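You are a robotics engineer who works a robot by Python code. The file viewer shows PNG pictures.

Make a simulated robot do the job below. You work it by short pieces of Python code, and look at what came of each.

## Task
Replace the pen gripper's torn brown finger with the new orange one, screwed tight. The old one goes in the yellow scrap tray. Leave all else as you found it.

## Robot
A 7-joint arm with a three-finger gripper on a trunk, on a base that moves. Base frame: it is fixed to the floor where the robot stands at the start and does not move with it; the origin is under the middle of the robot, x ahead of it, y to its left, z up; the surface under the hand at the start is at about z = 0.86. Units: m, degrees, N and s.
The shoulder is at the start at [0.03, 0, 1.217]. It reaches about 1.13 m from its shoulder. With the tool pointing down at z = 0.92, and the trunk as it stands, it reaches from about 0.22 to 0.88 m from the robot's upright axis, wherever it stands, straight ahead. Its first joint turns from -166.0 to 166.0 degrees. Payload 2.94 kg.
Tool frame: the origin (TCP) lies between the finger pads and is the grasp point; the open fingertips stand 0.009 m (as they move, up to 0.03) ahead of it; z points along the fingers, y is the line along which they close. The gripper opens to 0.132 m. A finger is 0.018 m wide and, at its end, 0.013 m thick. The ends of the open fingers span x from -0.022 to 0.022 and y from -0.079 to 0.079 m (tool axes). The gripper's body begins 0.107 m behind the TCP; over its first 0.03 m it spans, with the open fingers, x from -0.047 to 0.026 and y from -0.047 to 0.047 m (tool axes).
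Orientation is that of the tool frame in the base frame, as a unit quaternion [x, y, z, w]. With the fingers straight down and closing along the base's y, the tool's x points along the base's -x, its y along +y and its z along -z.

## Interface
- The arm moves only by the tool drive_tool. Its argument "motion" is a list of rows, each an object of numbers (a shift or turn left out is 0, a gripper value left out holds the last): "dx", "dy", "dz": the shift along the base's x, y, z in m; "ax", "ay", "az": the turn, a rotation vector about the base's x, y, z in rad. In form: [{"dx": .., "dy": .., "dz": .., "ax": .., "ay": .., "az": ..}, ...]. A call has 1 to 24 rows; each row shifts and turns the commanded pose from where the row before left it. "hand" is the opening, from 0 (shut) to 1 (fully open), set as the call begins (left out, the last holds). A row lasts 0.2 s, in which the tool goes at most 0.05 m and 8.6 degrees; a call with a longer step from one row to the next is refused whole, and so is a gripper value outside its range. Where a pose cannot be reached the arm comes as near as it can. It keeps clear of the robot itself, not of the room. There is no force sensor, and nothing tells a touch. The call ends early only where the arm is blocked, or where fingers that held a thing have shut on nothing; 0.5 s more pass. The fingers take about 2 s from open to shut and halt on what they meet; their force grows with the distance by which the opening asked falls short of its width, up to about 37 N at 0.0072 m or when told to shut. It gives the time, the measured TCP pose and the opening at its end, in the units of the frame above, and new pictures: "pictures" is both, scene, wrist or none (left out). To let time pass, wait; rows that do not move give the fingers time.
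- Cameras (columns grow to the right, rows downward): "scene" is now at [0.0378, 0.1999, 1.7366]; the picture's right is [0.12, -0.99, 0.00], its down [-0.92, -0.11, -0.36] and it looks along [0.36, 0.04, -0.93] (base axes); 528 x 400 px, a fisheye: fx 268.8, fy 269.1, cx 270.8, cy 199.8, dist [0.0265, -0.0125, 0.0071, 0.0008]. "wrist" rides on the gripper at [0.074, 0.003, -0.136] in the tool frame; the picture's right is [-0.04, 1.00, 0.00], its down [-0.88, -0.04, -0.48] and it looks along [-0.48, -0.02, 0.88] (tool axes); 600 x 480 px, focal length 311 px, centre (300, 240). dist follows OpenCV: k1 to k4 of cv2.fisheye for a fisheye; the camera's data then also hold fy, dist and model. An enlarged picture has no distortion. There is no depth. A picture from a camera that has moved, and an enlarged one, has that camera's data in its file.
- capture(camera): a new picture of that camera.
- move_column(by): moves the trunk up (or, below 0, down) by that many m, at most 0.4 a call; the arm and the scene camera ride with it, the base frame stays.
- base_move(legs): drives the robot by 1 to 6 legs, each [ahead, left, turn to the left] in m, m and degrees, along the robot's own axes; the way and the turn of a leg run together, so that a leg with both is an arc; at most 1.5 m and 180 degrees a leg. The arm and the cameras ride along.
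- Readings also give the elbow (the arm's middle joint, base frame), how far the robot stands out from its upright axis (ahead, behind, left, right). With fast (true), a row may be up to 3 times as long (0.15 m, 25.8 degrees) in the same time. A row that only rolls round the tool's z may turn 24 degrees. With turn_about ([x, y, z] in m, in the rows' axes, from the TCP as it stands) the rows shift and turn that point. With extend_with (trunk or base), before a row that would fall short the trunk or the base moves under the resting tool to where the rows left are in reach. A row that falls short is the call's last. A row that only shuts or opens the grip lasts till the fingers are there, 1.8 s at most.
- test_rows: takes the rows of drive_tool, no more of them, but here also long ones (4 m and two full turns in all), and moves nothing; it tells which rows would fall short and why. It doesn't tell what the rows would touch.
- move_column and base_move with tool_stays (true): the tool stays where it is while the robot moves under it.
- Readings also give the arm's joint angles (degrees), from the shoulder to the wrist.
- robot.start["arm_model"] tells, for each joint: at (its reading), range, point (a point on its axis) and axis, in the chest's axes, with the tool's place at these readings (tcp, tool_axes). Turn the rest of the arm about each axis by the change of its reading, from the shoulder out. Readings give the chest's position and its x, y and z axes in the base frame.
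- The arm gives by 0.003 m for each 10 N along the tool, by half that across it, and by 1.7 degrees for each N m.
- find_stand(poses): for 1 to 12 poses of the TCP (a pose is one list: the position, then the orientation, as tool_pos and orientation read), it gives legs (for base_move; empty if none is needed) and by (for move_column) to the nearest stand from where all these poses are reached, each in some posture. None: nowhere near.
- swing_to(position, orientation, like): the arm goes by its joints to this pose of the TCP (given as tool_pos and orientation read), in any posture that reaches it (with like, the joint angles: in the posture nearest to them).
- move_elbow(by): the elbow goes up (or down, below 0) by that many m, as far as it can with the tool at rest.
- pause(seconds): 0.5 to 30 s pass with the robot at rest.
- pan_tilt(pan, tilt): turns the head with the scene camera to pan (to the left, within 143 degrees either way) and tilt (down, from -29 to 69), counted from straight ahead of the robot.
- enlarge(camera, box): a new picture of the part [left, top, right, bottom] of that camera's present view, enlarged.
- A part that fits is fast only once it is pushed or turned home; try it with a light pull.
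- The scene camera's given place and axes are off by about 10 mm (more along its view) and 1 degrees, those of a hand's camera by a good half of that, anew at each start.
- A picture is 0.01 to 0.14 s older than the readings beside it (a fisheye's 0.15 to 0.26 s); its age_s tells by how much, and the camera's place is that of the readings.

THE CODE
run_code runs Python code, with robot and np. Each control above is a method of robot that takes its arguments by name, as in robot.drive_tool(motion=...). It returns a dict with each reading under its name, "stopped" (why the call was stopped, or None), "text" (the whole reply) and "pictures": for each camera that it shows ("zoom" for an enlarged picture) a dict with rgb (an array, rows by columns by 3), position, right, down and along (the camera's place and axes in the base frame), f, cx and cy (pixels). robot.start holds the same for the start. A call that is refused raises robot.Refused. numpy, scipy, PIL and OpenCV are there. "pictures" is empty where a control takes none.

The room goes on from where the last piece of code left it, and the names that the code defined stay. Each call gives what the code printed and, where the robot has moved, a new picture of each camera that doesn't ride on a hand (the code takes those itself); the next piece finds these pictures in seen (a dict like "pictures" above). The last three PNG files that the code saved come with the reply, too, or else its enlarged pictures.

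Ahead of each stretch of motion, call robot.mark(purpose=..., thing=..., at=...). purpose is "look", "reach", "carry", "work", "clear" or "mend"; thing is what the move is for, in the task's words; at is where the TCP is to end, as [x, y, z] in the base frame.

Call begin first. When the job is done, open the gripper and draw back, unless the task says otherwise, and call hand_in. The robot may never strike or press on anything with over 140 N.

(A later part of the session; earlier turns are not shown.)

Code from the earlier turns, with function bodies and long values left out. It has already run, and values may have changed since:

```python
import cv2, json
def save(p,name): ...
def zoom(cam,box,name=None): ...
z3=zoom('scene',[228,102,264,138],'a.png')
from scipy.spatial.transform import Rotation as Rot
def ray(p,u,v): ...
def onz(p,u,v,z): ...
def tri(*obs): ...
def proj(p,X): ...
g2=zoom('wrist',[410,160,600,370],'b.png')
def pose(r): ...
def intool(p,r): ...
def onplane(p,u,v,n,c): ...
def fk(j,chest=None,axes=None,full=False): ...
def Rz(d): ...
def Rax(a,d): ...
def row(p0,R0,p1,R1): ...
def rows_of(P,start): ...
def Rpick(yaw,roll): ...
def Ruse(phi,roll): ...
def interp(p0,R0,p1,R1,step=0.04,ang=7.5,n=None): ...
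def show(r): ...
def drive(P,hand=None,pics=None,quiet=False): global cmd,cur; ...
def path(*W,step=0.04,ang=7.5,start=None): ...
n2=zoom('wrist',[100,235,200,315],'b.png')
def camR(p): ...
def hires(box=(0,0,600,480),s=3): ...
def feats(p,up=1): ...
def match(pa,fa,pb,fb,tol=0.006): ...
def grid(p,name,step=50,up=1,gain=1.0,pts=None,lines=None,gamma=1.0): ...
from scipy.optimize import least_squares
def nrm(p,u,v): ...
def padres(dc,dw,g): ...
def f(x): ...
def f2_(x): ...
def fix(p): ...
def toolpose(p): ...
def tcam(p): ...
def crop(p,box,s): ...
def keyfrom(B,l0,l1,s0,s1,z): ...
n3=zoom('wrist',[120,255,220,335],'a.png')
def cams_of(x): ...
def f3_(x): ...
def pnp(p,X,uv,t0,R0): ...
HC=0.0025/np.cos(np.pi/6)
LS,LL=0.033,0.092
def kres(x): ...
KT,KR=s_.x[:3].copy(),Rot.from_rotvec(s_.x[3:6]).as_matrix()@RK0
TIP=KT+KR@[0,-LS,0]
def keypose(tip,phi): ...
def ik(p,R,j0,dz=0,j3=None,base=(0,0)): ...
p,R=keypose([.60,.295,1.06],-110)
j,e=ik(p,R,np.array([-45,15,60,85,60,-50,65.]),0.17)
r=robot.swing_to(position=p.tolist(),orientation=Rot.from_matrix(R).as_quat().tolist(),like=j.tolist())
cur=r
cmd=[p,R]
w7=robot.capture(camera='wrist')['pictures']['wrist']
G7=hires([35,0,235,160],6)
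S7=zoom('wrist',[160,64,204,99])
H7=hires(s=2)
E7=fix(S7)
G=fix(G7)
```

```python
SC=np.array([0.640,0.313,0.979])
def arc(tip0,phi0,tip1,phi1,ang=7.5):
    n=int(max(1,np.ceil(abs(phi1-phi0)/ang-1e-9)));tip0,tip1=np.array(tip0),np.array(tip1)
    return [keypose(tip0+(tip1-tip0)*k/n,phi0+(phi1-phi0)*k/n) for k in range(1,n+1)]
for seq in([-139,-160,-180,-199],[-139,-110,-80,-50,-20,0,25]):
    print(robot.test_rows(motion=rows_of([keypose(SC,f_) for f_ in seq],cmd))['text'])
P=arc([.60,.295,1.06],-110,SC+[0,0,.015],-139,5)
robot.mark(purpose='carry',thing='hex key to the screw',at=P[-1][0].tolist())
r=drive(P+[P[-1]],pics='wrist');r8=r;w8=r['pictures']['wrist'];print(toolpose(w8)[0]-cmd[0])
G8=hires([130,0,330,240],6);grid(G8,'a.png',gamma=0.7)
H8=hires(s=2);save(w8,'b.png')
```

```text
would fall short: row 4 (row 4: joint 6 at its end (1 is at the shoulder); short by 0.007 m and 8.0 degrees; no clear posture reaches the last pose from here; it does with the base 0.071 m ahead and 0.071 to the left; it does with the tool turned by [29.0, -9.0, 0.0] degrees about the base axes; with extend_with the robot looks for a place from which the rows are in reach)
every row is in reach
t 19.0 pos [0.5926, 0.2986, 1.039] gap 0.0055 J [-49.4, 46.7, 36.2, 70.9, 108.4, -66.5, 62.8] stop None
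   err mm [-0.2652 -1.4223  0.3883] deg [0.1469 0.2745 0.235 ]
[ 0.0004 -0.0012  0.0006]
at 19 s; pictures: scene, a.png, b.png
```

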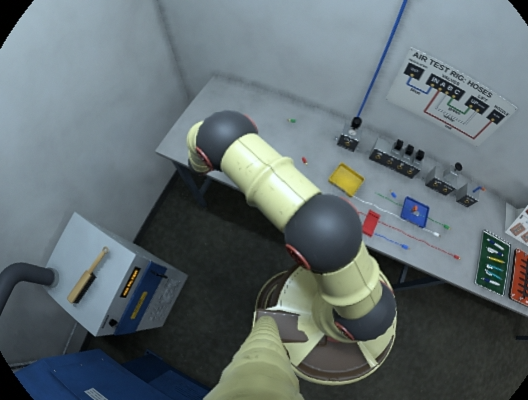

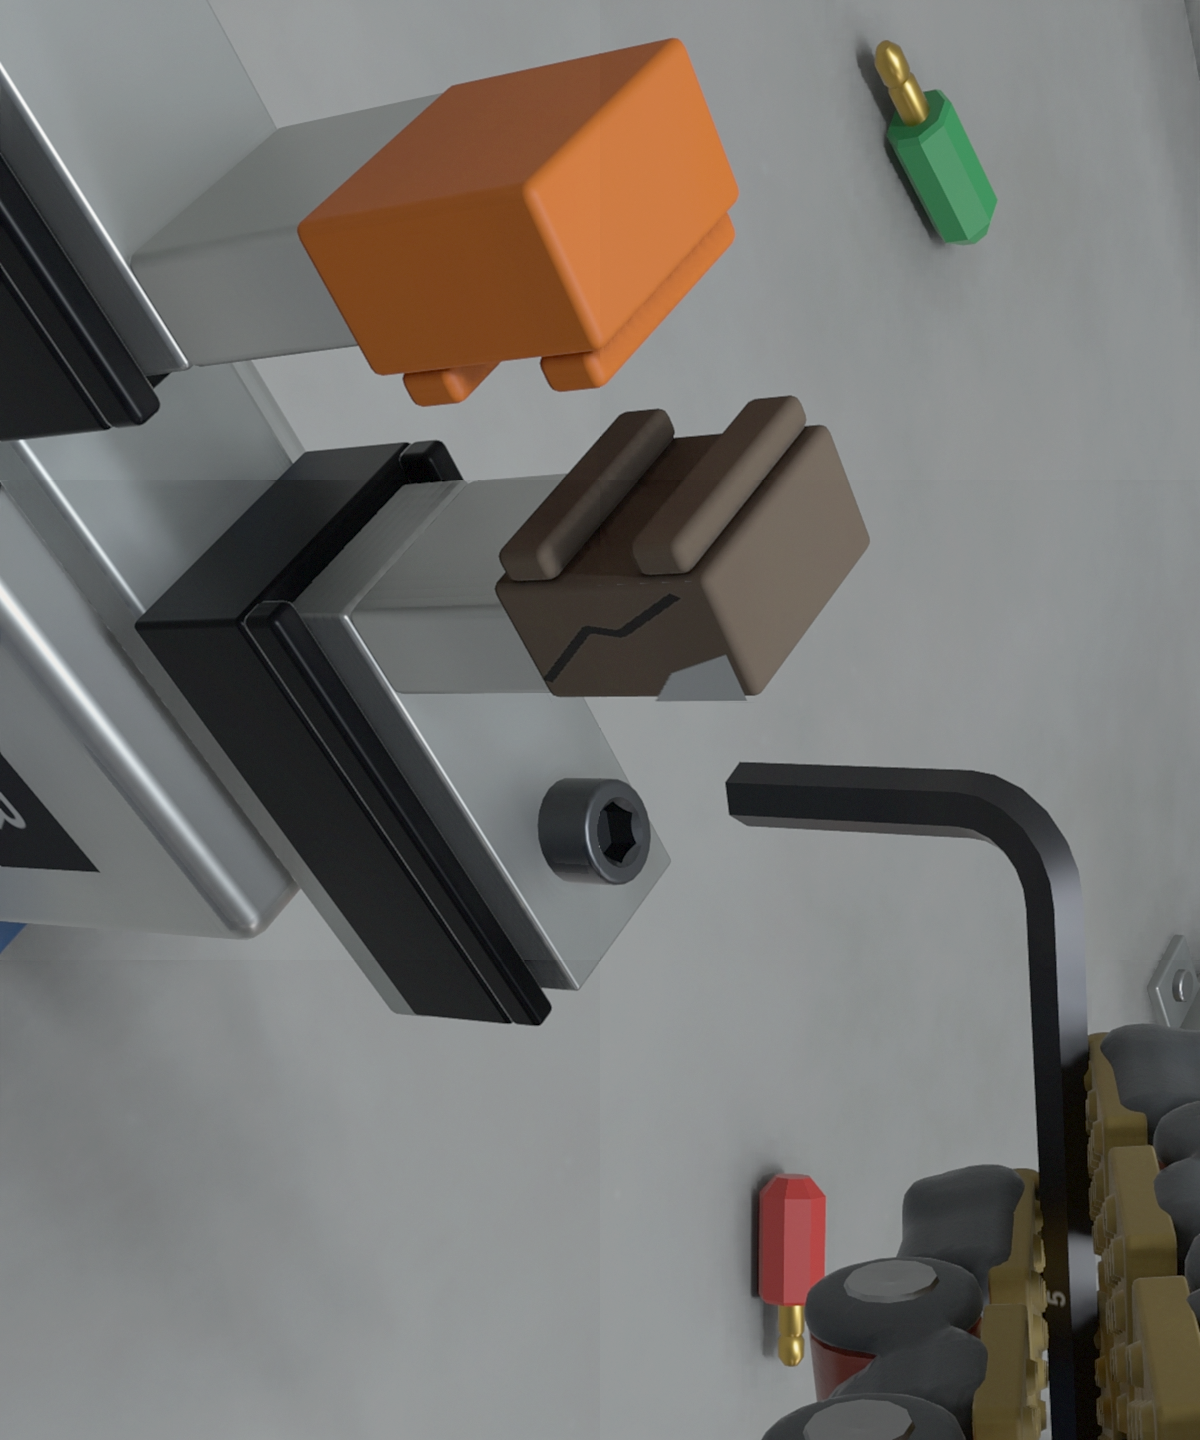

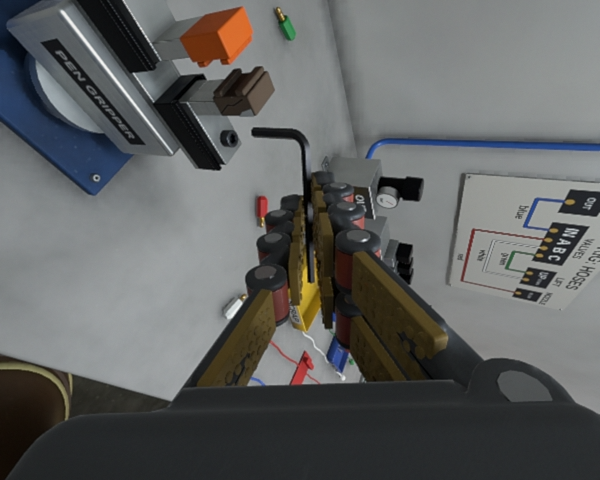

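```python
S8=zoom('wrist',[214,115,269,159]);grid(S8,'a.png',gamma=0.55,up=2)
G_8=fix(G8)
FE={'foot fi':((725,184),(346,616)),'foot fo':((820,602),(578,988)),'foot bo':((943,590),(670,860)),'jaw fi':((567,186),(136,626)),'jaw fo':((682,628),(412,1015)),'top fi':((979,108),(703,583)),'top fo':((1001,229),(757,694)),'top bo':((1134,238),(869,541)),'top bi':((1117,127),(824,427)),'label':((462,421),(99,871)),'patch':((985,179),(727,656)),'crack':((957,121),(677,597)),'screw':((897.4,486),(618,831))}
FX={}
for k,(a,b) in FE.items(): FX[k],e=tri((G,*a),(G_8,*b));print(k,FX[k],e)
print(np.linalg.norm(FX['foot fi']-FX['foot fo']),np.linalg.norm(FX['foot bo']-FX['foot fo']))
for k in FX: print(k,Rz(-18.6).T@(FX[k]-FX['screw'])*1e3)
t8,R8=toolpose(w8);print('tip',t8+R8@TIP)
def edges(p,u0,u1,v0,v1):
    g=np.asarray(p['rgb']).astype(float).mean(2)[v0:v1,u0:u1].mean(1);d=abs(np.diff(g));i=d.argmax();w=d[max(i-2,0):i+3];return v0+1+(w*np.arange(max(i-2,0),i+3)).sum()/w.sum()
for u in (565,575,585): print('head',edges(G8,u,u+6,770,790),edges(G8,u+15,u+21,872,895))
for u in (760,820,900): print('key',edges(G8,u,u+6,755,775),edges(G8,u,u+6,822+(u-760)//16,845))
```

```text
foot fi [0.6348 0.3457 0.9784] [0.0007, 0.0007]
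foot fo [0.6221 0.3067 0.978 ] [0.0007, 0.0007]
foot bo [0.6405 0.3004 0.9777] [0.0007, 0.0007]
jaw fi [0.6322 0.3487 0.957 ] [0.0007, 0.0007]
jaw fo [0.6179 0.3061 0.9567] [0.0009, 0.0009]
top fi [0.6351 0.3476 1.017 ] [0.0007, 0.0007]
top fo [0.6328 0.338  1.0164] [0.0006, 0.0006]
top bo [0.6515 0.332  1.0166] [0.0006, 0.0006]
top bi [0.6539 0.3415 1.017 ] [0.0007, 0.0007]
label [0.6187 0.3306 0.9366] [0.0008, 0.0008]
patch [0.633  0.3422 1.0164] [0.0007, 0.0007]
crack [0.6344 0.347  1.0144] [0.0006, 0.0006]
screw [0.6351 0.3145 0.9838] [0.0008, 0.0008]
0.04102437628993575 0.019469737623505387
foot fi [-10.1637  29.4925  -5.4072]
foot fo [ -9.7923 -11.5282  -5.8146]
foot bo [  9.6746 -11.624   -6.1304]
jaw fi [-13.6426  31.464  -26.7697]
jaw fo [-13.5893 -13.5109 -27.1127]
top fi [-10.5207  31.2931  33.177 ]
top fo [-9.6547 21.4844 32.6099]
top bo [ 9.9803 21.7895 32.7933]
top bi [ 9.2904 31.5742 33.181 ]
label [-20.6529  10.0306 -47.2434]
patch [-10.7922  25.5761  32.5957]
crack [-10.981   30.5359  30.5548]
screw [0. 0. 0.]
tip [0.6402 0.3122 0.9945]
head 778.2260495156082 882.704292527822
head 778.2628336755647 883.5235294117647
head 778.3310276679842 884.3548752834467
key 762.75613660619 826.8528490920476
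key 765.0207446808511 830.2725381414701
key 767.6697956929873 834.698889614631
at 19 s; pictures: a.png
```

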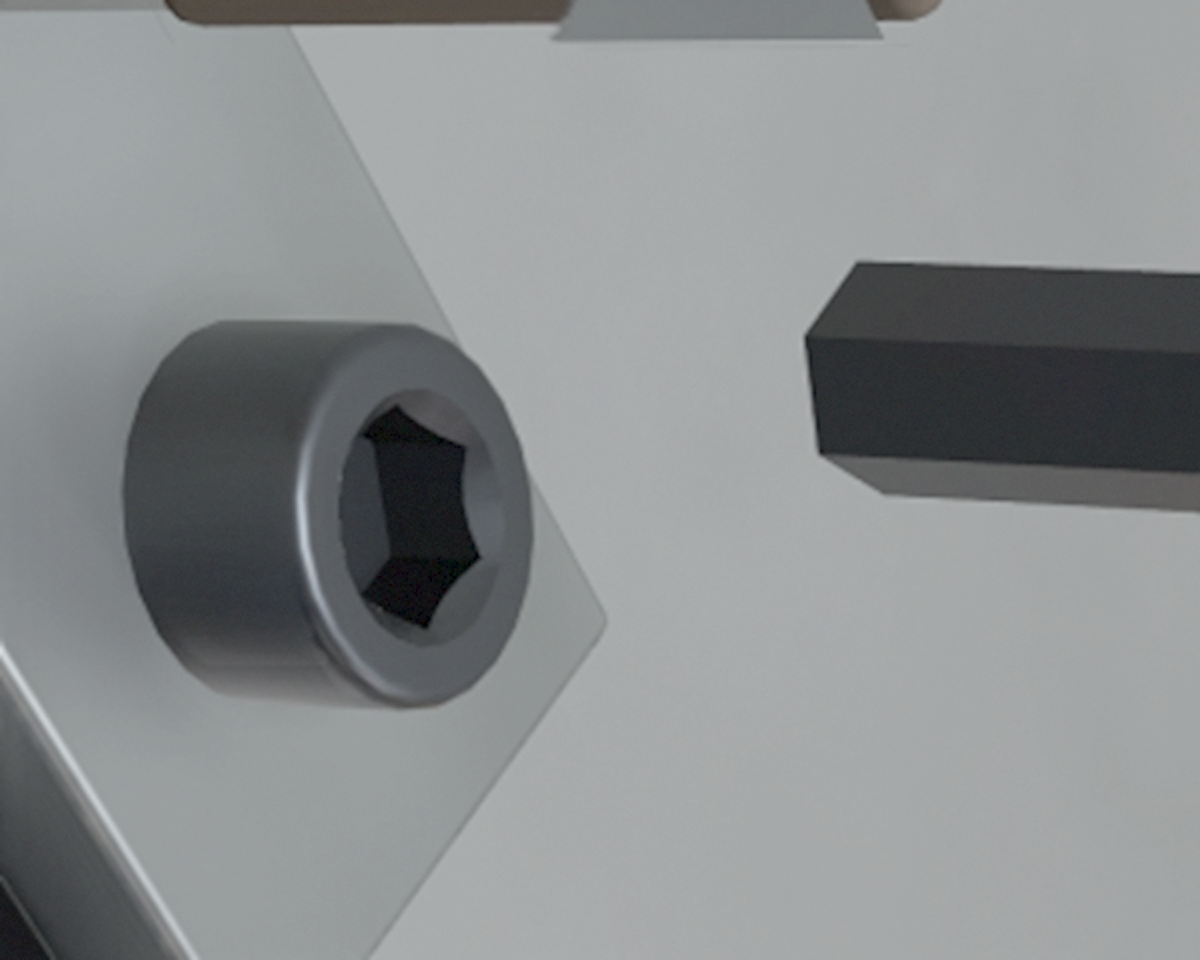

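```python
def ba(views,obs,sp=.001,sr=.002,sig=1.2):
    # views: list of fixed pics ; obs: {name:[(view,pic,u,v)]}
    names=list(obs);X0=np.array([tri(*[(dict(p,position=views[i]['position'],right=views[i]['right'],down=views[i]['down'],along=views[i]['along']),u,v) for i,p,u,v in obs[k]])[0] for k in names]);n=6*len(views)
    def cams(x): return [(v['position']+x[6*i:6*i+3],Rot.from_rotvec(x[6*i+3:6*i+6]).as_matrix()@camR(v)) for i,v in enumerate(views)]
    def g(x):
        C=cams(x);res=list((x[:n].reshape(-1,6)/[sp,sp,sp,sr,sr,sr]).ravel())
        for k,nm in enumerate(names):
            for i,p,u,v in obs[nm]:
                c=C[i][1].T@(x[n+3*k:n+3*k+3]-C[i][0]);res+=list((c[:2]/c[2]-nrm(p,u,v))*min(p['f'],1866)/sig)
        return np.array(res)
    s=least_squares(g,np.r_[np.zeros(n),X0.ravel()],x_scale=1e-3,loss='soft_l1');print('pose corr',s.x[:n].reshape(-1,6)*1e3,'rms',np.std(s.fun[n:]))
    return dict(zip(names,s.x[n:].reshape(-1,3))),cams(s.x)
OB={k:[(0,G7,*a),(1,G8,*b)] for k,(a,b) in FE.items()}
OB['screw']=[(0,S7,335,232),(1,S8,211,258.5)]
FX,CC=ba([G,G_8],OB)
print(FX['screw'],np.linalg.norm(FX['foot fi']-FX['foot fo']),np.linalg.norm(FX['foot bo']-FX['foot fo']))
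for k in FX: print(k,Rz(-18.6).T@(FX[k]-FX['screw'])*1e3)
def width(p,C,X,a,b):
    da=C[1]@np.r_[nrm(p,*a),1];db=C[1]@np.r_[nrm(p,*b),1];o=(X-C[0])[:2];return sum(abs(d[0]*o[1]-d[1]*o[0])/np.linalg.norm(d[:2]) for d in(da,db))
print('head dia 8',width(G8,CC[1],FX['screw'],(578,778.26),(593,883.5)),'7',width(S7,CC[0],FX['screw'],(255,129),(305,341)))
c=CC[1];print('screw in tool',tcam(G8)['position']+camR(tcam(G8))@c[1].T@(FX['screw']-c[0]),TIP)
```

```text
pose corr [[-0.4187  0.3284 -0.2032  0.6073  0.6503 -0.1706]
 [ 0.4187 -0.3284  0.2032 -0.581  -0.458   0.4024]] rms 0.3787223893214385
[0.6346 0.3149 0.9845] 0.04096970666321954 0.01937379644211985
foot fi [-9.9354 29.3881 -5.6984]
foot fo [ -9.4564 -11.5753  -6.2365]
foot bo [  9.9155 -11.6434  -6.498 ]
jaw fi [-13.3278  31.3204 -27.1395]
jaw fo [-13.2213 -13.6262 -27.6535]
top fi [-10.4057  31.229   32.8619]
top fo [-9.4901 21.4521 32.2797]
top bo [ 9.9985 21.7745 32.5194]
top bi [ 9.239  31.5262 32.938 ]
label [-20.2351   9.8838 -47.729 ]
patch [-10.6446  25.5233  32.2498]
crack [-10.8477  30.4786  30.2662]
screw [0. 0. 0.]
head dia 8 0.009633763319159813 7 0.009821648433759794
screw in tool [ 0.0401 -0.0409  0.0411] [ 0.0426 -0.0288  0.0416]
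at 19 s; pictures: none, as the robot has not moved
```

```python
tipc=SC+[0,0,.015];phi=-139.
def axes(phi): return Rz(phi)@[1,0,0],Rz(phi)@[0,1,0]   # long arm, forward (away from the hand)
def sock(name='a.png'):
    S=zoom('wrist',[222,108,282,156]);grid(S,name,gamma=0.55,up=2);return S
T=tcam(G8);d=T['position']+1.01*(camR(T)@c[1].T@(FX['screw']-c[0]))-TIP;dw=R8@d;print(dw)
tipc=tipc+dw+[0,0,.002]
robot.mark(purpose='work',thing='hex key into the screw',at=keypose(tipc-[0,0,.005],phi)[0].tolist())
P=path((*keypose(tipc+[0,0,.003],phi),.005),(*keypose(tipc,phi),.002))
r=drive(P+[P[-1]]);S9=sock();G9=hires([130,0,330,240],6);print(toolpose(S9)[0]-cmd[0],tipc,proj(tcam(S9),TIP)*2)
```

```text
[-0.0054  0.0019 -0.0116]
t 20.1 pos [0.5883, 0.3001, 1.0291] gap 0.0055 J [-50.0, 47.7, 36.3, 70.4, 108.6, -66.6, 63.6] stop None
   err mm [ 0.7876 -1.7827  0.1075] deg [0.2047 0.1286 0.1971]
[-0.     -0.0007  0.0002] [0.6346 0.3149 0.9844] [640.4679 496.4061]
at 20 s; pictures: scene, a.png
```

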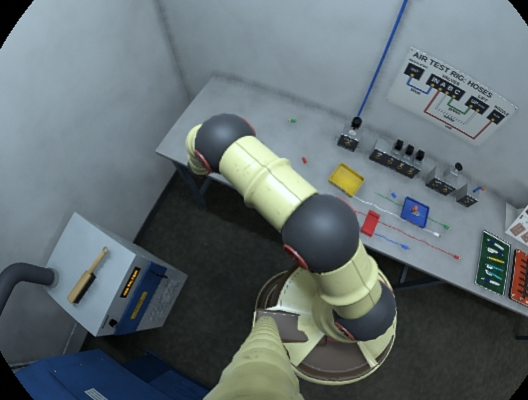

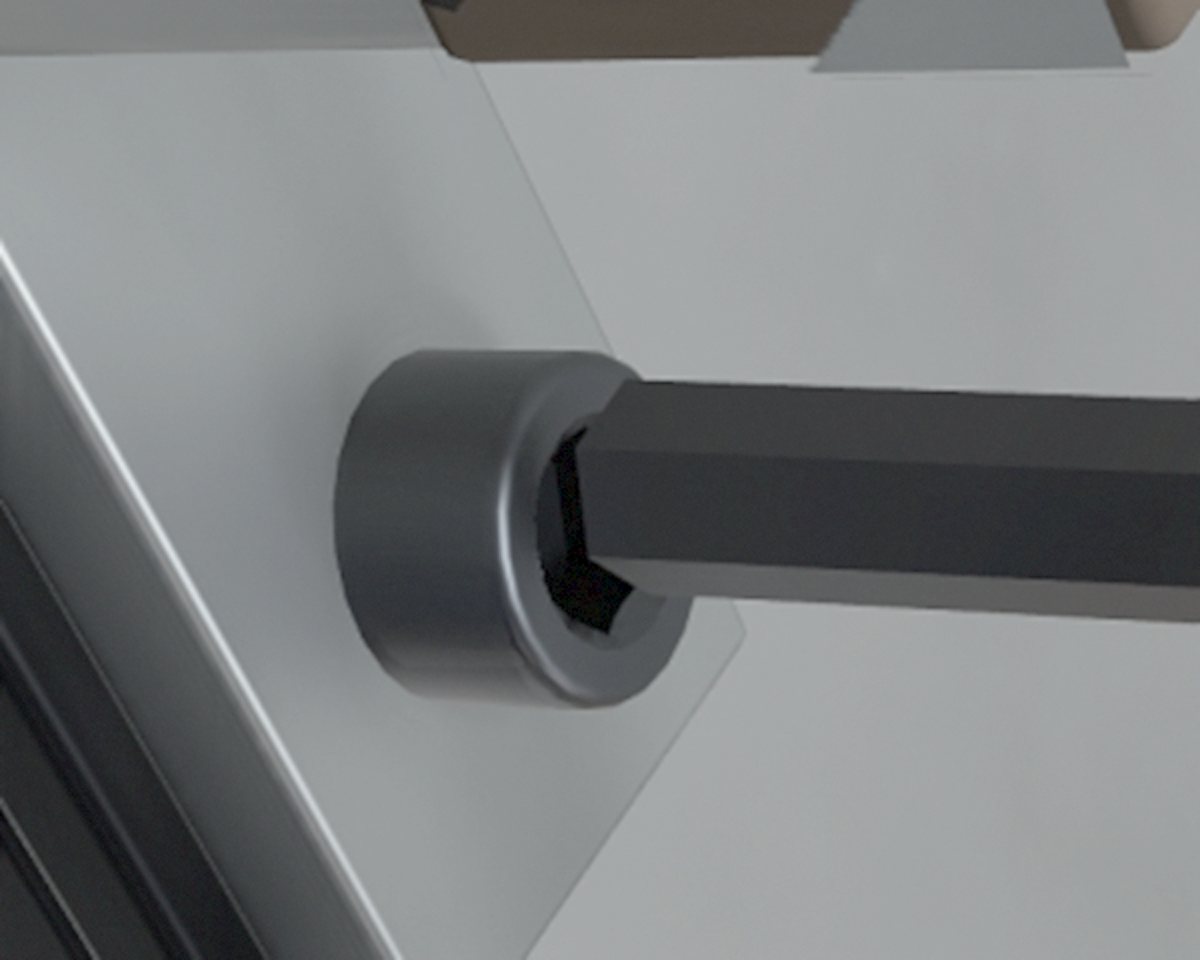

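```python
N2,N3=fix(n2),fix(n3)
for z in (0.870,0.872,0.874):
    for N,pts in((N2,[(223,168),(384,177),(409,251),(281,208)]),(N3,[(262,131),(397,173),(421,253),(312,182)])):
        a,b,c_,h=[onz(N,*u,z) for u in pts];print(z,'len',round(np.linalg.norm(a-b)*1e3,1),'wid',round(np.linalg.norm(c_-b)*1e3,1),'hole',h,'dir',round(np.degrees(np.arctan2(*(b-a)[[1,0]])),1))
for z in (0.862,0.864,0.866): print(z,onz(N3,428,151,z),onz(N3,397,173,.872))
cv2.imwrite('a.png',np.hstack([H7['rgb'][0:720,0:620,::-1],H8['rgb'][0:720,0:620,::-1]]))
F7,F8=feats(H7),feats(H8)
def match2(pa,fa,pb,fb,tol=0.003):
    m=cv2.BFMatcher().knnMatch(fa[1],fb[1],k=2);out=[]
    for a,b in m:
        if a.distance<0.75*b.distance:
            ua,ub=fa[0][a.queryIdx],fb[0][a.trainIdx];X,e=tri((pa,*ua),(pb,*ub))
            if max(e)<tol and X[2]>0.83 and np.linalg.norm(ua-ub)>8: out.append((ua,ub,X,e[0]))
    return out
M78=match2(fix(H7),F7,fix(H8),F8);print(len(M78))
for m in M78[:60]: print(m[0].round(0),m[1].round(0),m[2],m[3])
```

```text
0.87 len 41.6 wid 19.1 hole [ 0.4647 -0.4292  0.87  ] dir 71.0
0.87 len 41.4 wid 19.3 hole [ 0.4647 -0.4289  0.87  ] dir 71.5
0.872 len 41.3 wid 19.0 hole [ 0.4641 -0.4266  0.872 ] dir 71.0
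0.872 len 41.0 wid 19.1 hole [ 0.4638 -0.4249  0.872 ] dir 71.5
0.874 len 41.0 wid 18.9 hole [ 0.4634 -0.4241  0.874 ] dir 71.0
0.874 len 40.5 wid 18.9 hole [ 0.4628 -0.4208  0.874 ] dir 71.5
0.862 [ 0.465  -0.3976  0.862 ] [ 0.4641 -0.3937  0.872 ]
0.864 [ 0.464  -0.3941  0.864 ] [ 0.4641 -0.3937  0.872 ]
0.866 [ 0.4631 -0.3906  0.866 ] [ 0.4641 -0.3937  0.872 ]
27
[ 83. 180.] [152. 343.] [0.597  0.3285 0.8719] 0.0008
[ 83. 180.] [152. 343.] [0.597  0.3285 0.8719] 0.0008
[ 90. 220.] [178. 376.] [0.5904 0.3161 0.8705] 0.0008
[ 90. 220.] [178. 376.] [0.5905 0.3159 0.8702] 0.0009
[103.  12.] [103. 203.] [0.6175 0.3714 0.9145] 0.0007
[113. 135.] [149. 275.] [0.6175 0.3377 0.8718] 0.0008
[160. 109.] [200. 255.] [0.6221 0.3423 0.9053] 0.0004
[173.  15.] [176. 174.] [0.6299 0.3659 0.9294] 0.001
[174.  21.] [180. 178.] [0.6299 0.3645 0.9289] 0.0009
[198.  98.] [244. 252.] [0.6228 0.3434 0.929 ] 0.0009
[245. 651.] [452. 630.] [0.5142 0.1144 0.8701] 0.0005
[245. 651.] [452. 630.] [0.5142 0.1144 0.8701] 0.0005
[257. 622.] [450. 601.] [0.53   0.115  0.8614] 0.0003
[292.  74.] [367. 233.] [0.6276 0.3443 0.9765] 0.0
[348. 186.] [444. 302.] [0.63   0.3088 0.9734] 0.0012
[351. 159.] [447. 284.] [0.6307 0.3175 0.981 ] 0.0008
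[370.  37.] [650. 652.] [0.5555 0.3573 1.0838] 0.0026
[403. 487.] [522. 433.] [0.6471 0.1102 0.8703] 0.0007
[537. 207.] [563.  29.] [0.88   0.1959 0.8663] 0.0007
[542. 213.] [571.  34.] [0.883  0.1898 0.868 ] 0.0006
[603. 456.] [563.  25.] [0.0398 0.8253 1.501 ] 0.0014
[604. 456.] [563.  25.] [0.0379 0.8265 1.5019] 0.0018
[923. 662.] [1048.  415.] [ 0.8723 -0.2951  1.2053] 0.0005
[1028.  676.] [1168.  415.] [ 0.878  -0.2766  1.2962] 0.0005
[1028.  676.] [1168.  415.] [ 0.878  -0.2766  1.2962] 0.0005
[1033.  669.] [1175.  408.] [ 0.8806 -0.266   1.298 ] 0.0006
[1039.  666.] [1183.  405.] [ 0.8824 -0.261   1.302 ] 0.0005
at 20 s; pictures: a.png
```

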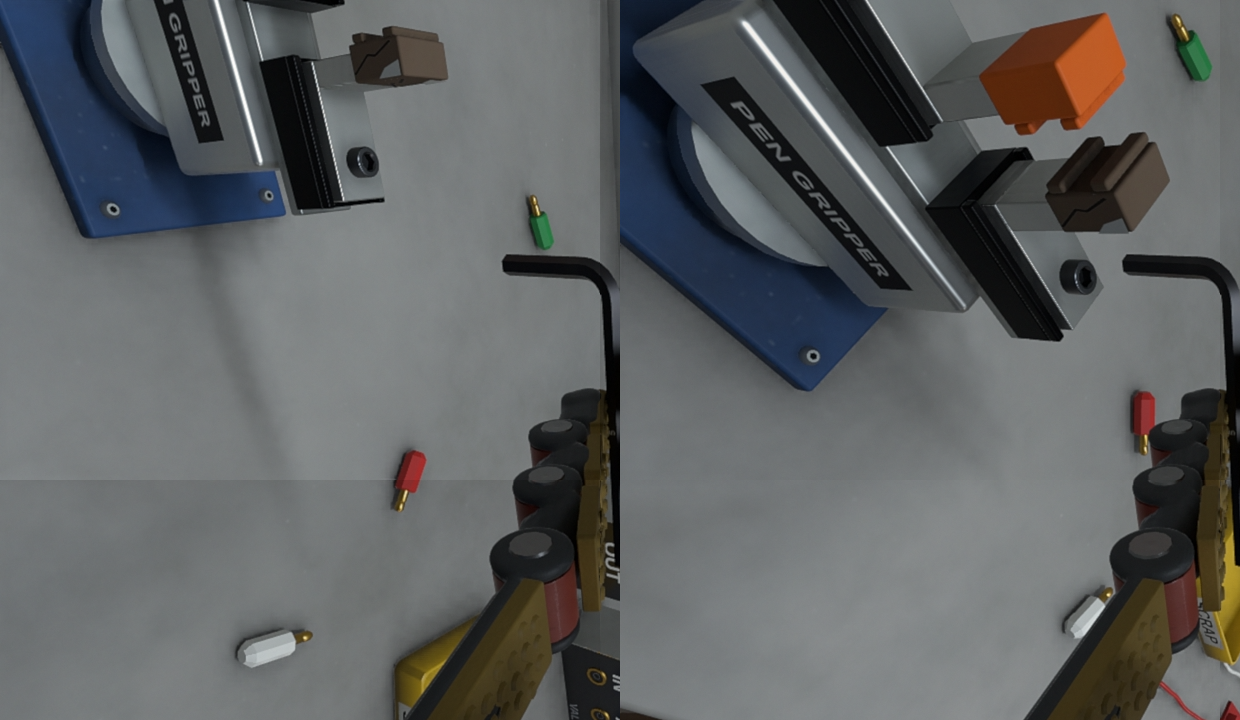

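```python
a_,f_=axes(phi)
t1=tipc+a_*.0013+f_*.0007;tipc=t1-[0,0,.0028]
r=drive([keypose(t1,phi),keypose(t1-[0,0,.0014],phi),keypose(tipc,phi),keypose(tipc,phi)]);S10=sock();print(toolpose(S10)[0]-cmd[0],tipc)
```

```text
t 21.0 pos [0.5888, 0.3001, 1.0269] gap 0.0055 J [-50.0, 47.9, 36.5, 70.3, 108.4, -66.5, 64.1] stop None
   err mm [ 1.8095 -0.4015  0.7075] deg [ 0.1522 -0.1671  0.2268]
[ 0.0011 -0.0003  0.0004] [0.6341 0.3135 0.9816]
at 21 s; pictures: scene, a.png
```

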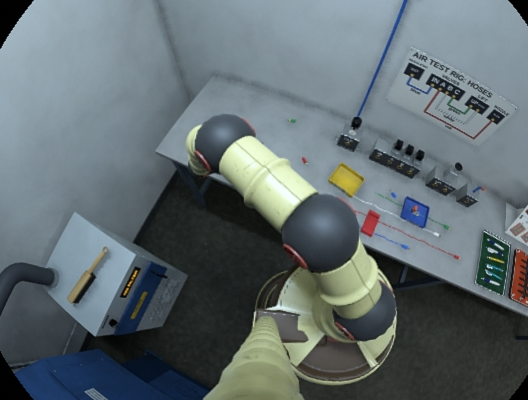

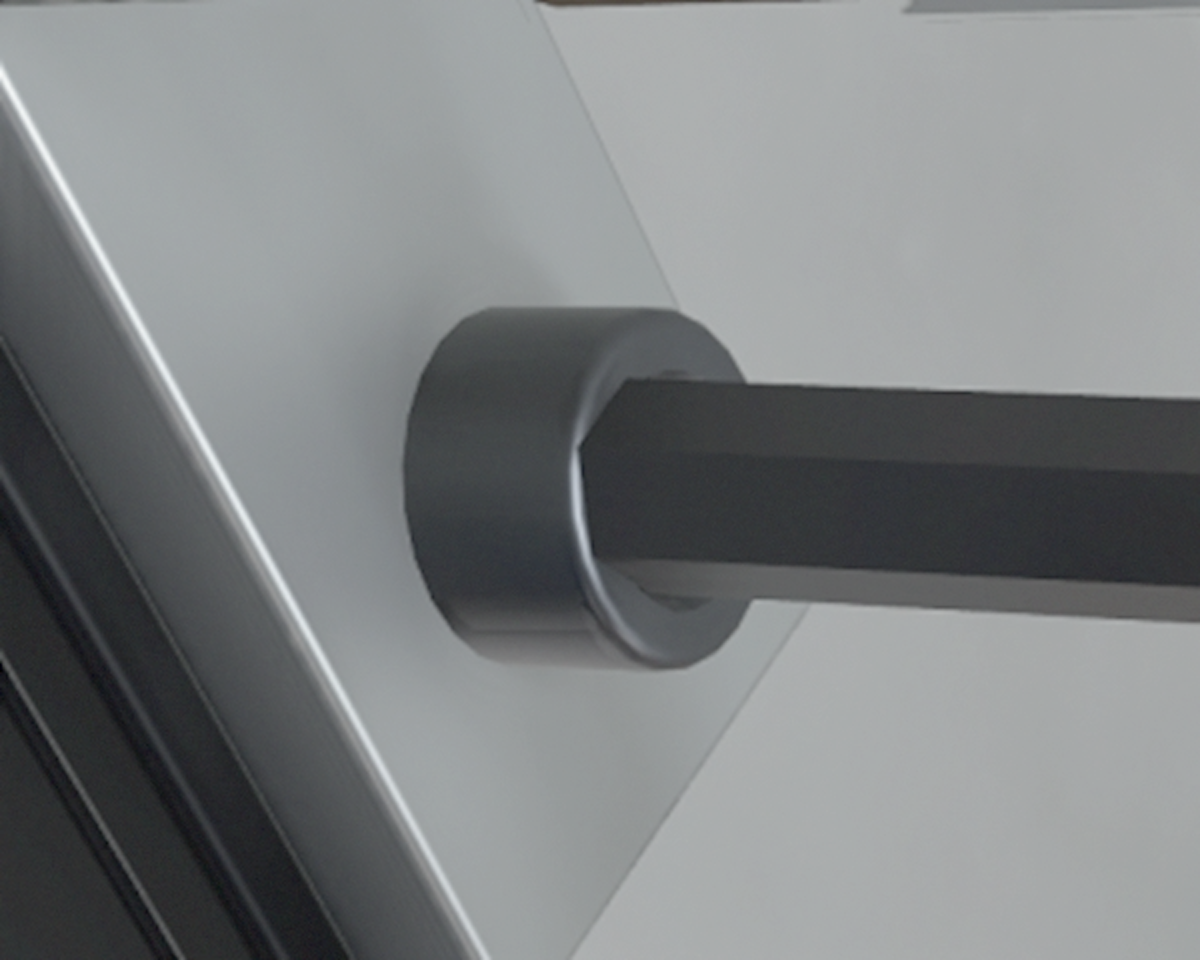

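```python
def nudge(da=0,df=0,dz=0,dphi=0,name='a.png'):
    global tipc,phi
    a_,f_=axes(phi);t1=tipc+a_*da*1e-3+f_*df*1e-3;phi+=dphi;P=[keypose(t1,phi)] if (da or df or dphi) else []
    n=int(np.ceil(abs(dz)/1.6));P+=[keypose(t1+[0,0,dz*1e-3*k/n],phi) for k in range(1,n+1)];tipc=t1+[0,0,dz*1e-3]
    drive(P+[P[-1]]);S=sock(name);print('tipc',tipc,phi);return S
S11=nudge(0.7,3.5,-1.7)
```

```text
t 21.9 pos [0.5883, 0.2992, 1.0249] gap 0.0055 J [-49.8, 48.3, 36.4, 70.1, 108.3, -66.8, 64.0] stop None
   err mm [-0.4584  1.7992  0.4075] deg [-0.0233 -0.2545 -0.0553]
tipc [0.6359 0.3104 0.9799] -139.0
at 22 s; pictures: scene, a.png
```

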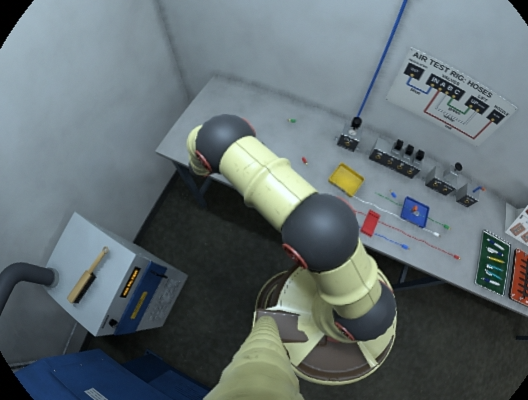

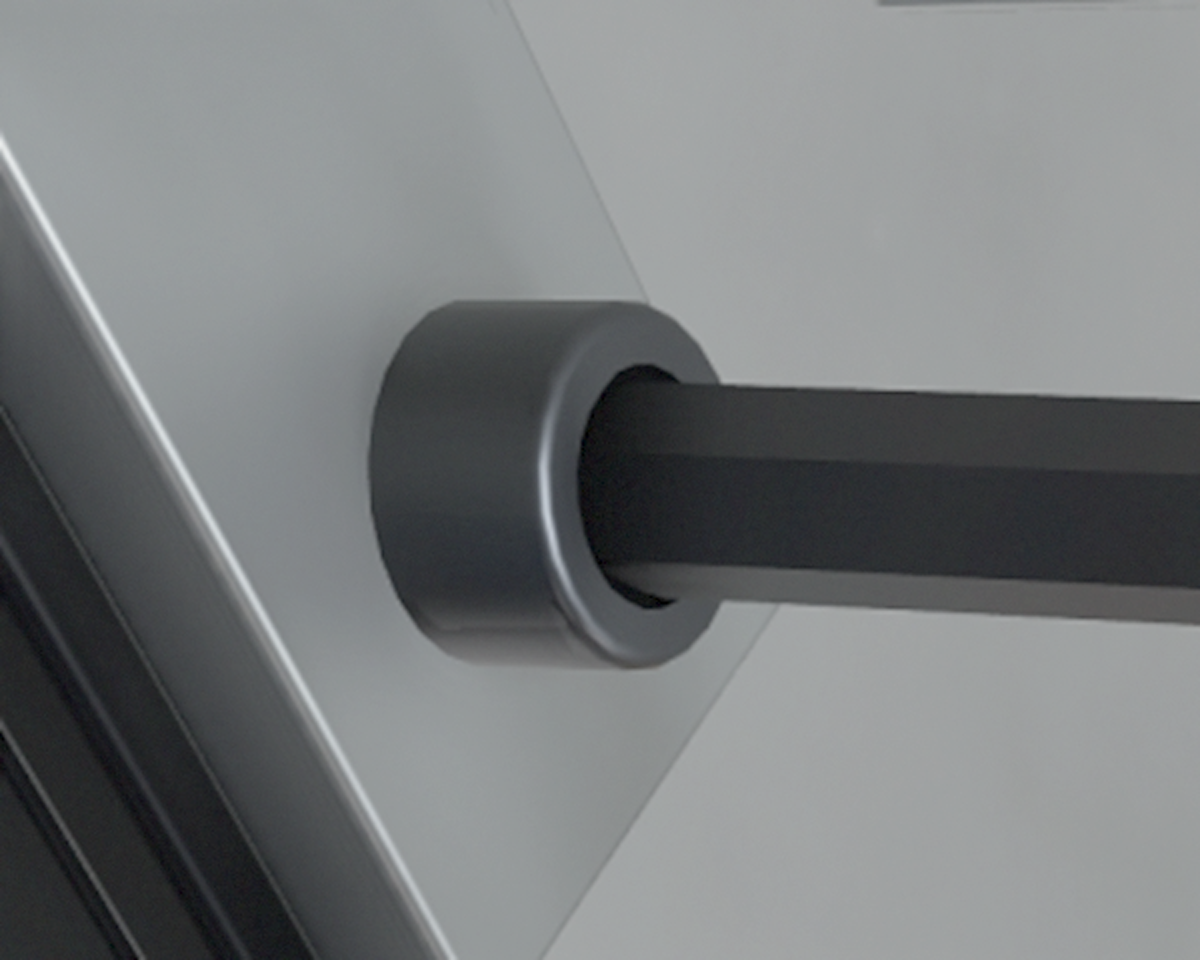

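```python
S12=nudge(-0.1,0,-3.0)
```

```text
t 22.8 pos [0.588, 0.2973, 1.0224] gap 0.0055 J [-49.7, 48.5, 36.5, 69.9, 108.1, -66.6, 64.2] stop None
   err mm [-0.8339 -0.1664  0.9075] deg [-0.0454 -0.2004  0.0366]
tipc [0.636  0.3104 0.9769] -139.0
at 23 s; pictures: scene, a.png
```

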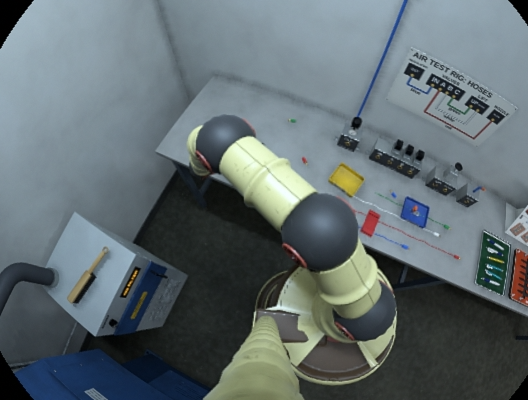

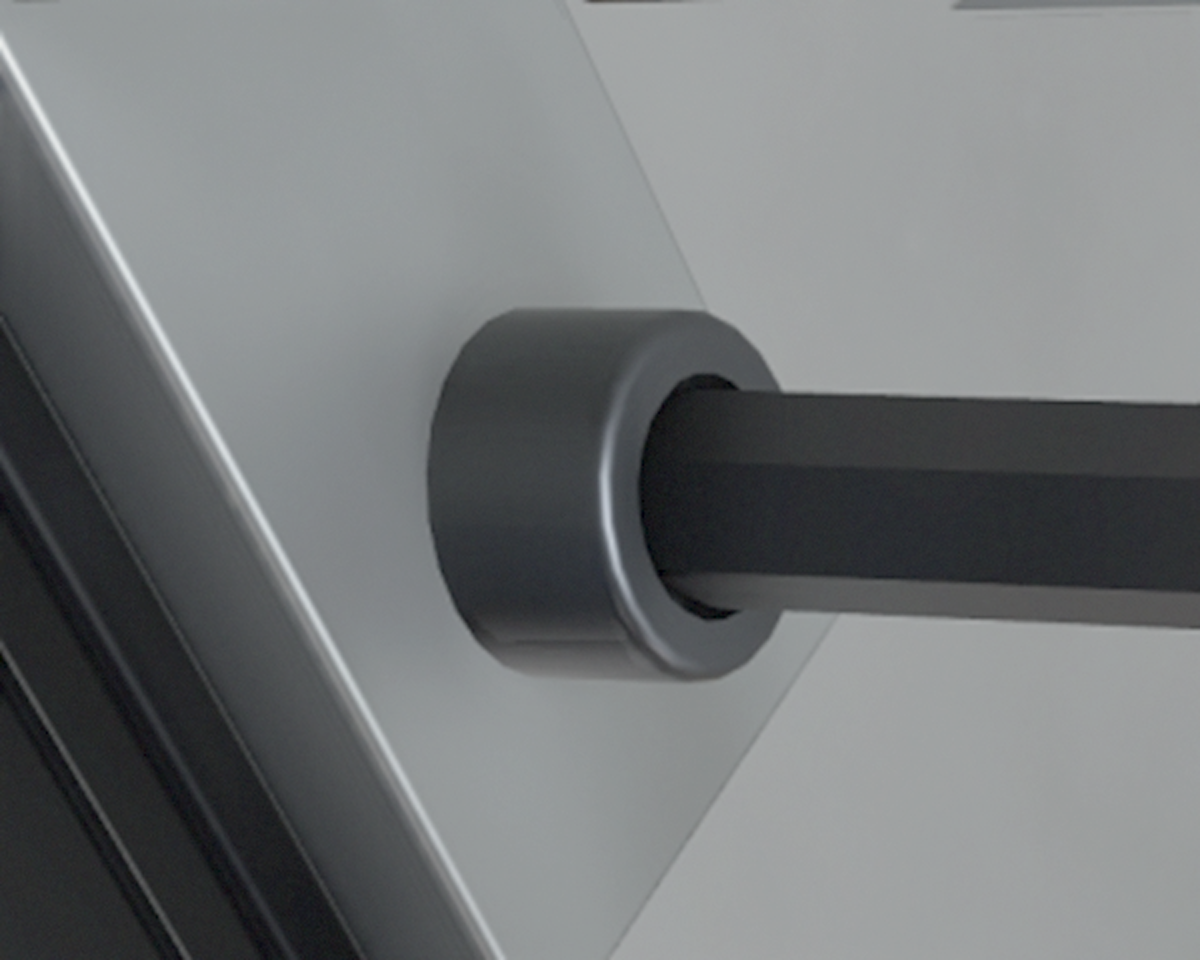

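```python
def keyview(name='b.png'):
    K=hires([225,70,425,310],6);q=dict(K);q['rgb']=K['rgb'][180:1330,0:660];q['cy']=K['cy']-180;q=tcam(q)
    L=[[KT+KR@np.array(x) for x in l] for l in ([[-HC,-.008,0],[-HC,-LS,0],[-HC/2,-LS,.0025],[HC/2,-LS,.0025],[HC,-LS,0],[HC,-.008,0]],[[.008,-HC/2,.0025],[LL,-HC/2,.0025],[LL,HC/2,.0025],[LL,HC,0],[.008,HC,0]])]
    grid(q,name,gamma=0.6,lines=L);return K
K12=keyview()
```

```text
at 23 s; pictures: b.png
```

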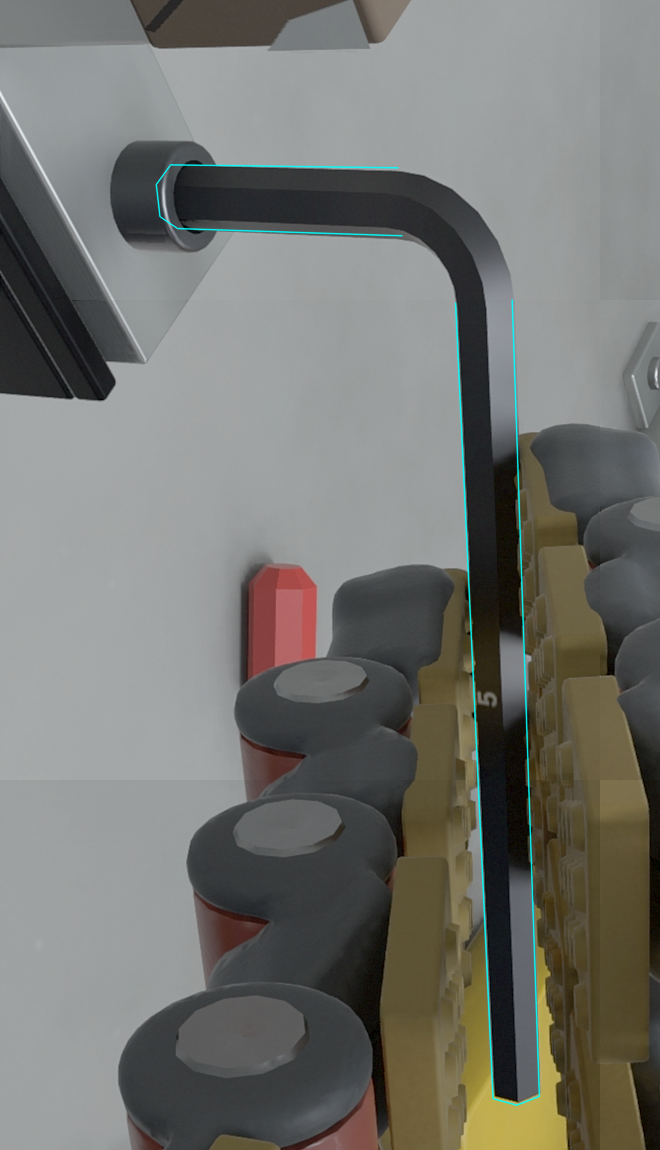

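```python
TCAM=tcam(S12)['position']
def settip(newtip,newKR=None):
    global TIP,KT,KR,tipc
    TIP=np.array(newtip);KR=KR if newKR is None else newKR;KT=TIP-KR@[0,-LS,0];tipc=cmd[0]+cmd[1]@TIP
los=(TIP-TCAM)/np.linalg.norm(TIP-TCAM);settip(TIP-los*0.0013);print(tipc)
def turn(to,dz=0,dxy=(0,0),ang=7.5,name='a.png',ease=True):
    global tipc,phi
    t1=tipc+np.array([dxy[0],dxy[1],dz])*1e-3;D=to-phi
    n=int(np.ceil(abs(D)/ang))+(2 if ease else 0);w=np.ones(n)
    if ease: w[0]=w[-1]=.33;w[1]=min(w[1],.67);w[-2]=min(w[-2],.67)
    s=np.cumsum(w)/w.sum();P=[keypose(tipc+(t1-tipc)*k,phi+D*k) for k in s];tipc,phi=t1,to
    drive(P);S=sock(name);t,R=toolpose(S);print('tip by camera pose - cmd',(t+R@TIP-tipc)*1e3,np.degrees(Rot.from_matrix(R@cmd[1].T).as_rotvec()));return S
robot.mark(purpose='work',thing='screw of the brown finger (loosen)',at=keypose(tipc,21)[0].tolist())
S13=turn(-109,ang=4);K13=keyview()
```

```text
[0.6354 0.3113 0.9777]
t 25.1 pos [0.6025, 0.2787, 1.0208] gap 0.0055 J [-44.6, 34.4, 50.3, 83.3, 66.7, -56.2, 80.0] stop None
   err mm [ 0.5015  2.6662 -0.6925] deg [ 0.8254 -0.372   0.3302]
tip by camera pose - cmd [0.8918 2.3249 0.7664] [ 0.9083 -0.3275  0.2768]
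at 25 s; pictures: scene, a.png, b.png
```

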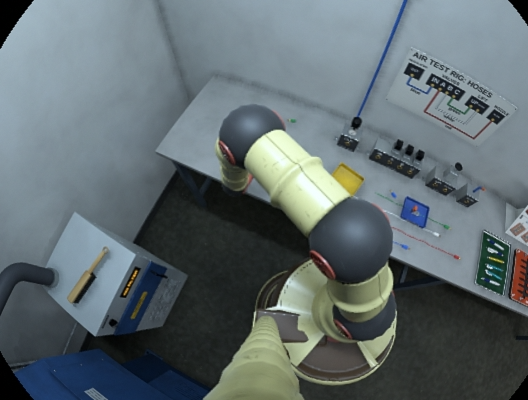

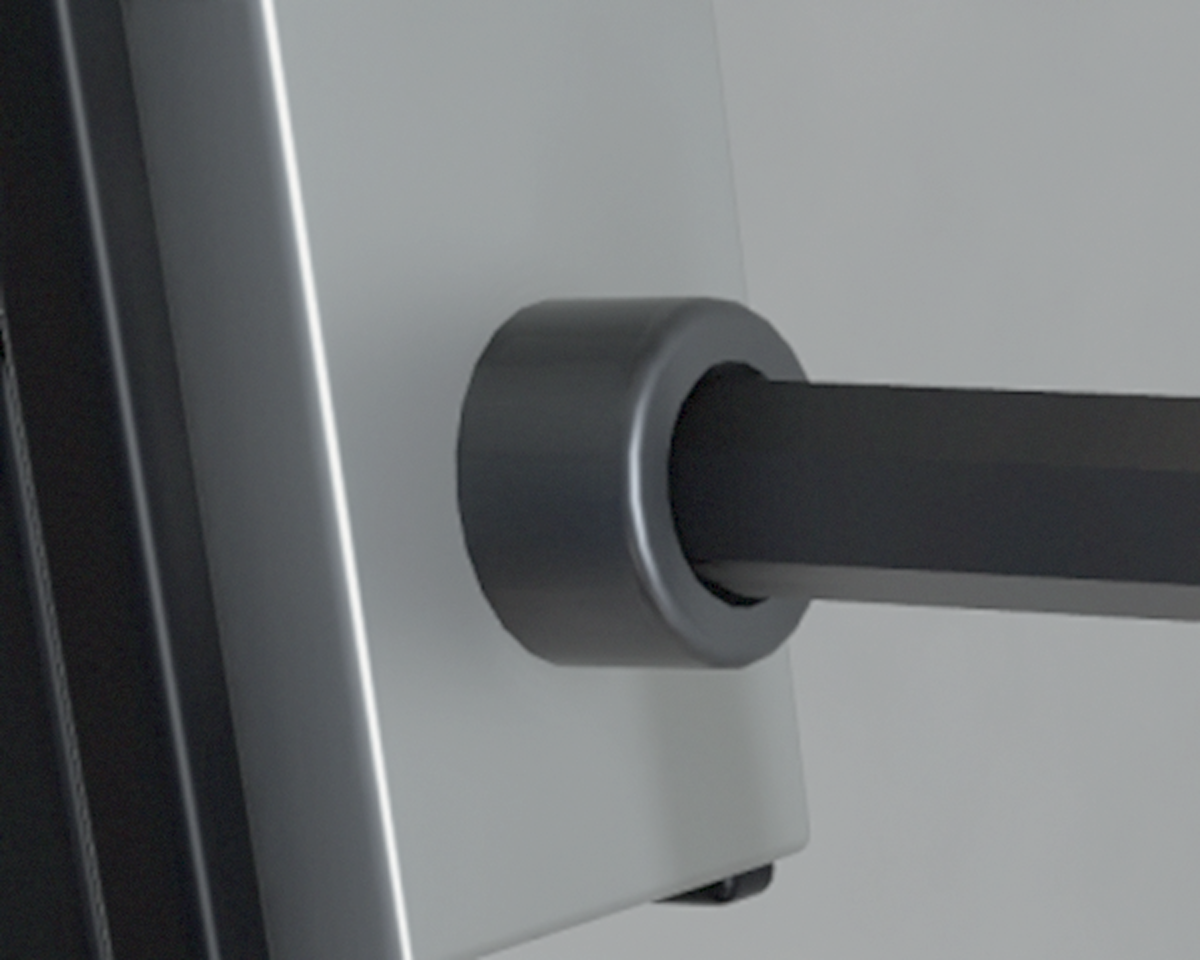

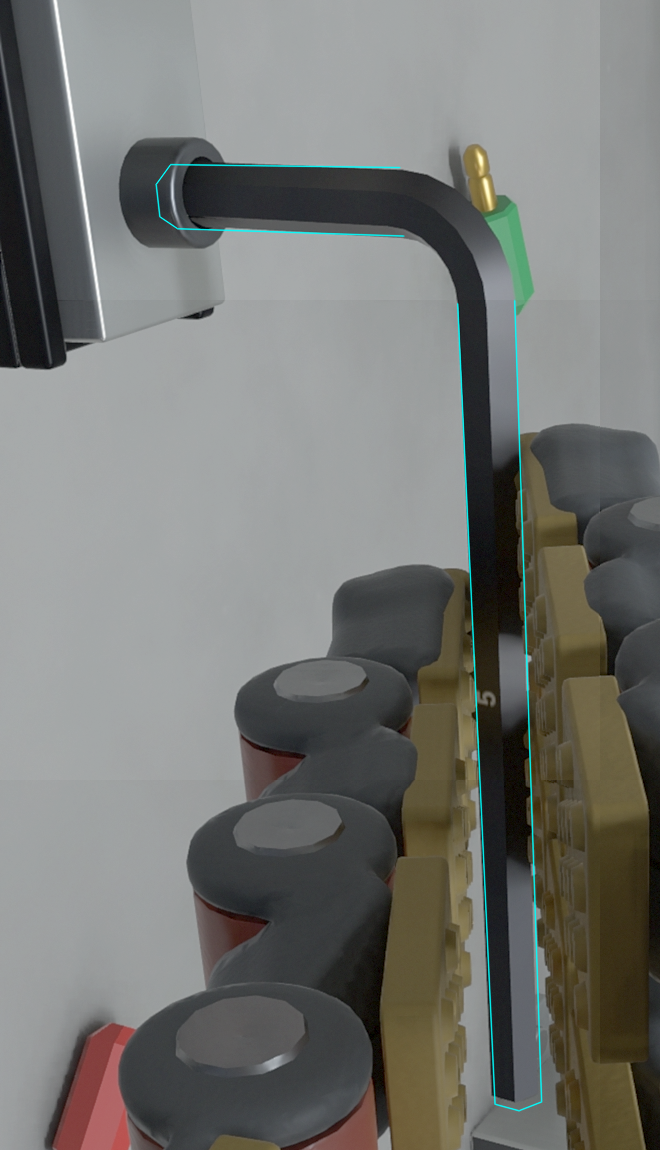

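```python
T0=tipc.copy();DEF=[]
def logdef(S):
    t,R=toolpose(S);t2,R2=pose(cur);e=((t+R@TIP)+(t2+R2@TIP))/2-tipc;w=np.degrees(Rot.from_matrix(R@cmd[1].T).as_rotvec()+Rot.from_matrix(R2@cmd[1].T).as_rotvec())/2
    a_,f_=axes(phi);DEF.append((phi,tipc.copy(),e,w));print('phi',phi,'actual-T0',(tipc+e-T0)*1e3,'defl a,f,z',np.array([e@a_,e@f_,e[2]])*1e3,'rot a,f,z',np.array([w@a_,w@f_,w[2]]))
logdef(S13)
def off(ph,e=0.004): return e*(axes(ph)[1]-axes(-139)[1])
d=(T0+off(-69)-tipc)*1e3
S14=turn(-69,dz=0.2,dxy=d[:2],ang=6);logdef(S14)
```

```text
phi -109 actual-T0 [0.7349 2.905  0.4026] defl a,f,z [-2.986  -0.2509  0.4026] rot a,f,z [0.0485 0.9335 0.3035]
t 27.3 pos [0.6335, 0.267, 1.0227] gap 0.0055 J [-23.8, 27.2, 59.1, 86.7, -0.2, -54.7, 91.7] stop None
   err mm [-0.1042 -0.2641  1.0075] deg [ 0.6282 -0.1047  0.1819]
tip by camera pose - cmd [-0.5574 -0.1348  1.2298] [0.4787 0.0122 0.3006]
phi -69 actual-T0 [0.7417 4.4962 1.5885] defl a,f,z [-0.173  -0.3282  1.3885] rot a,f,z [0.2415 0.5001 0.2413]
at 27 s; pictures: scene, a.png
```

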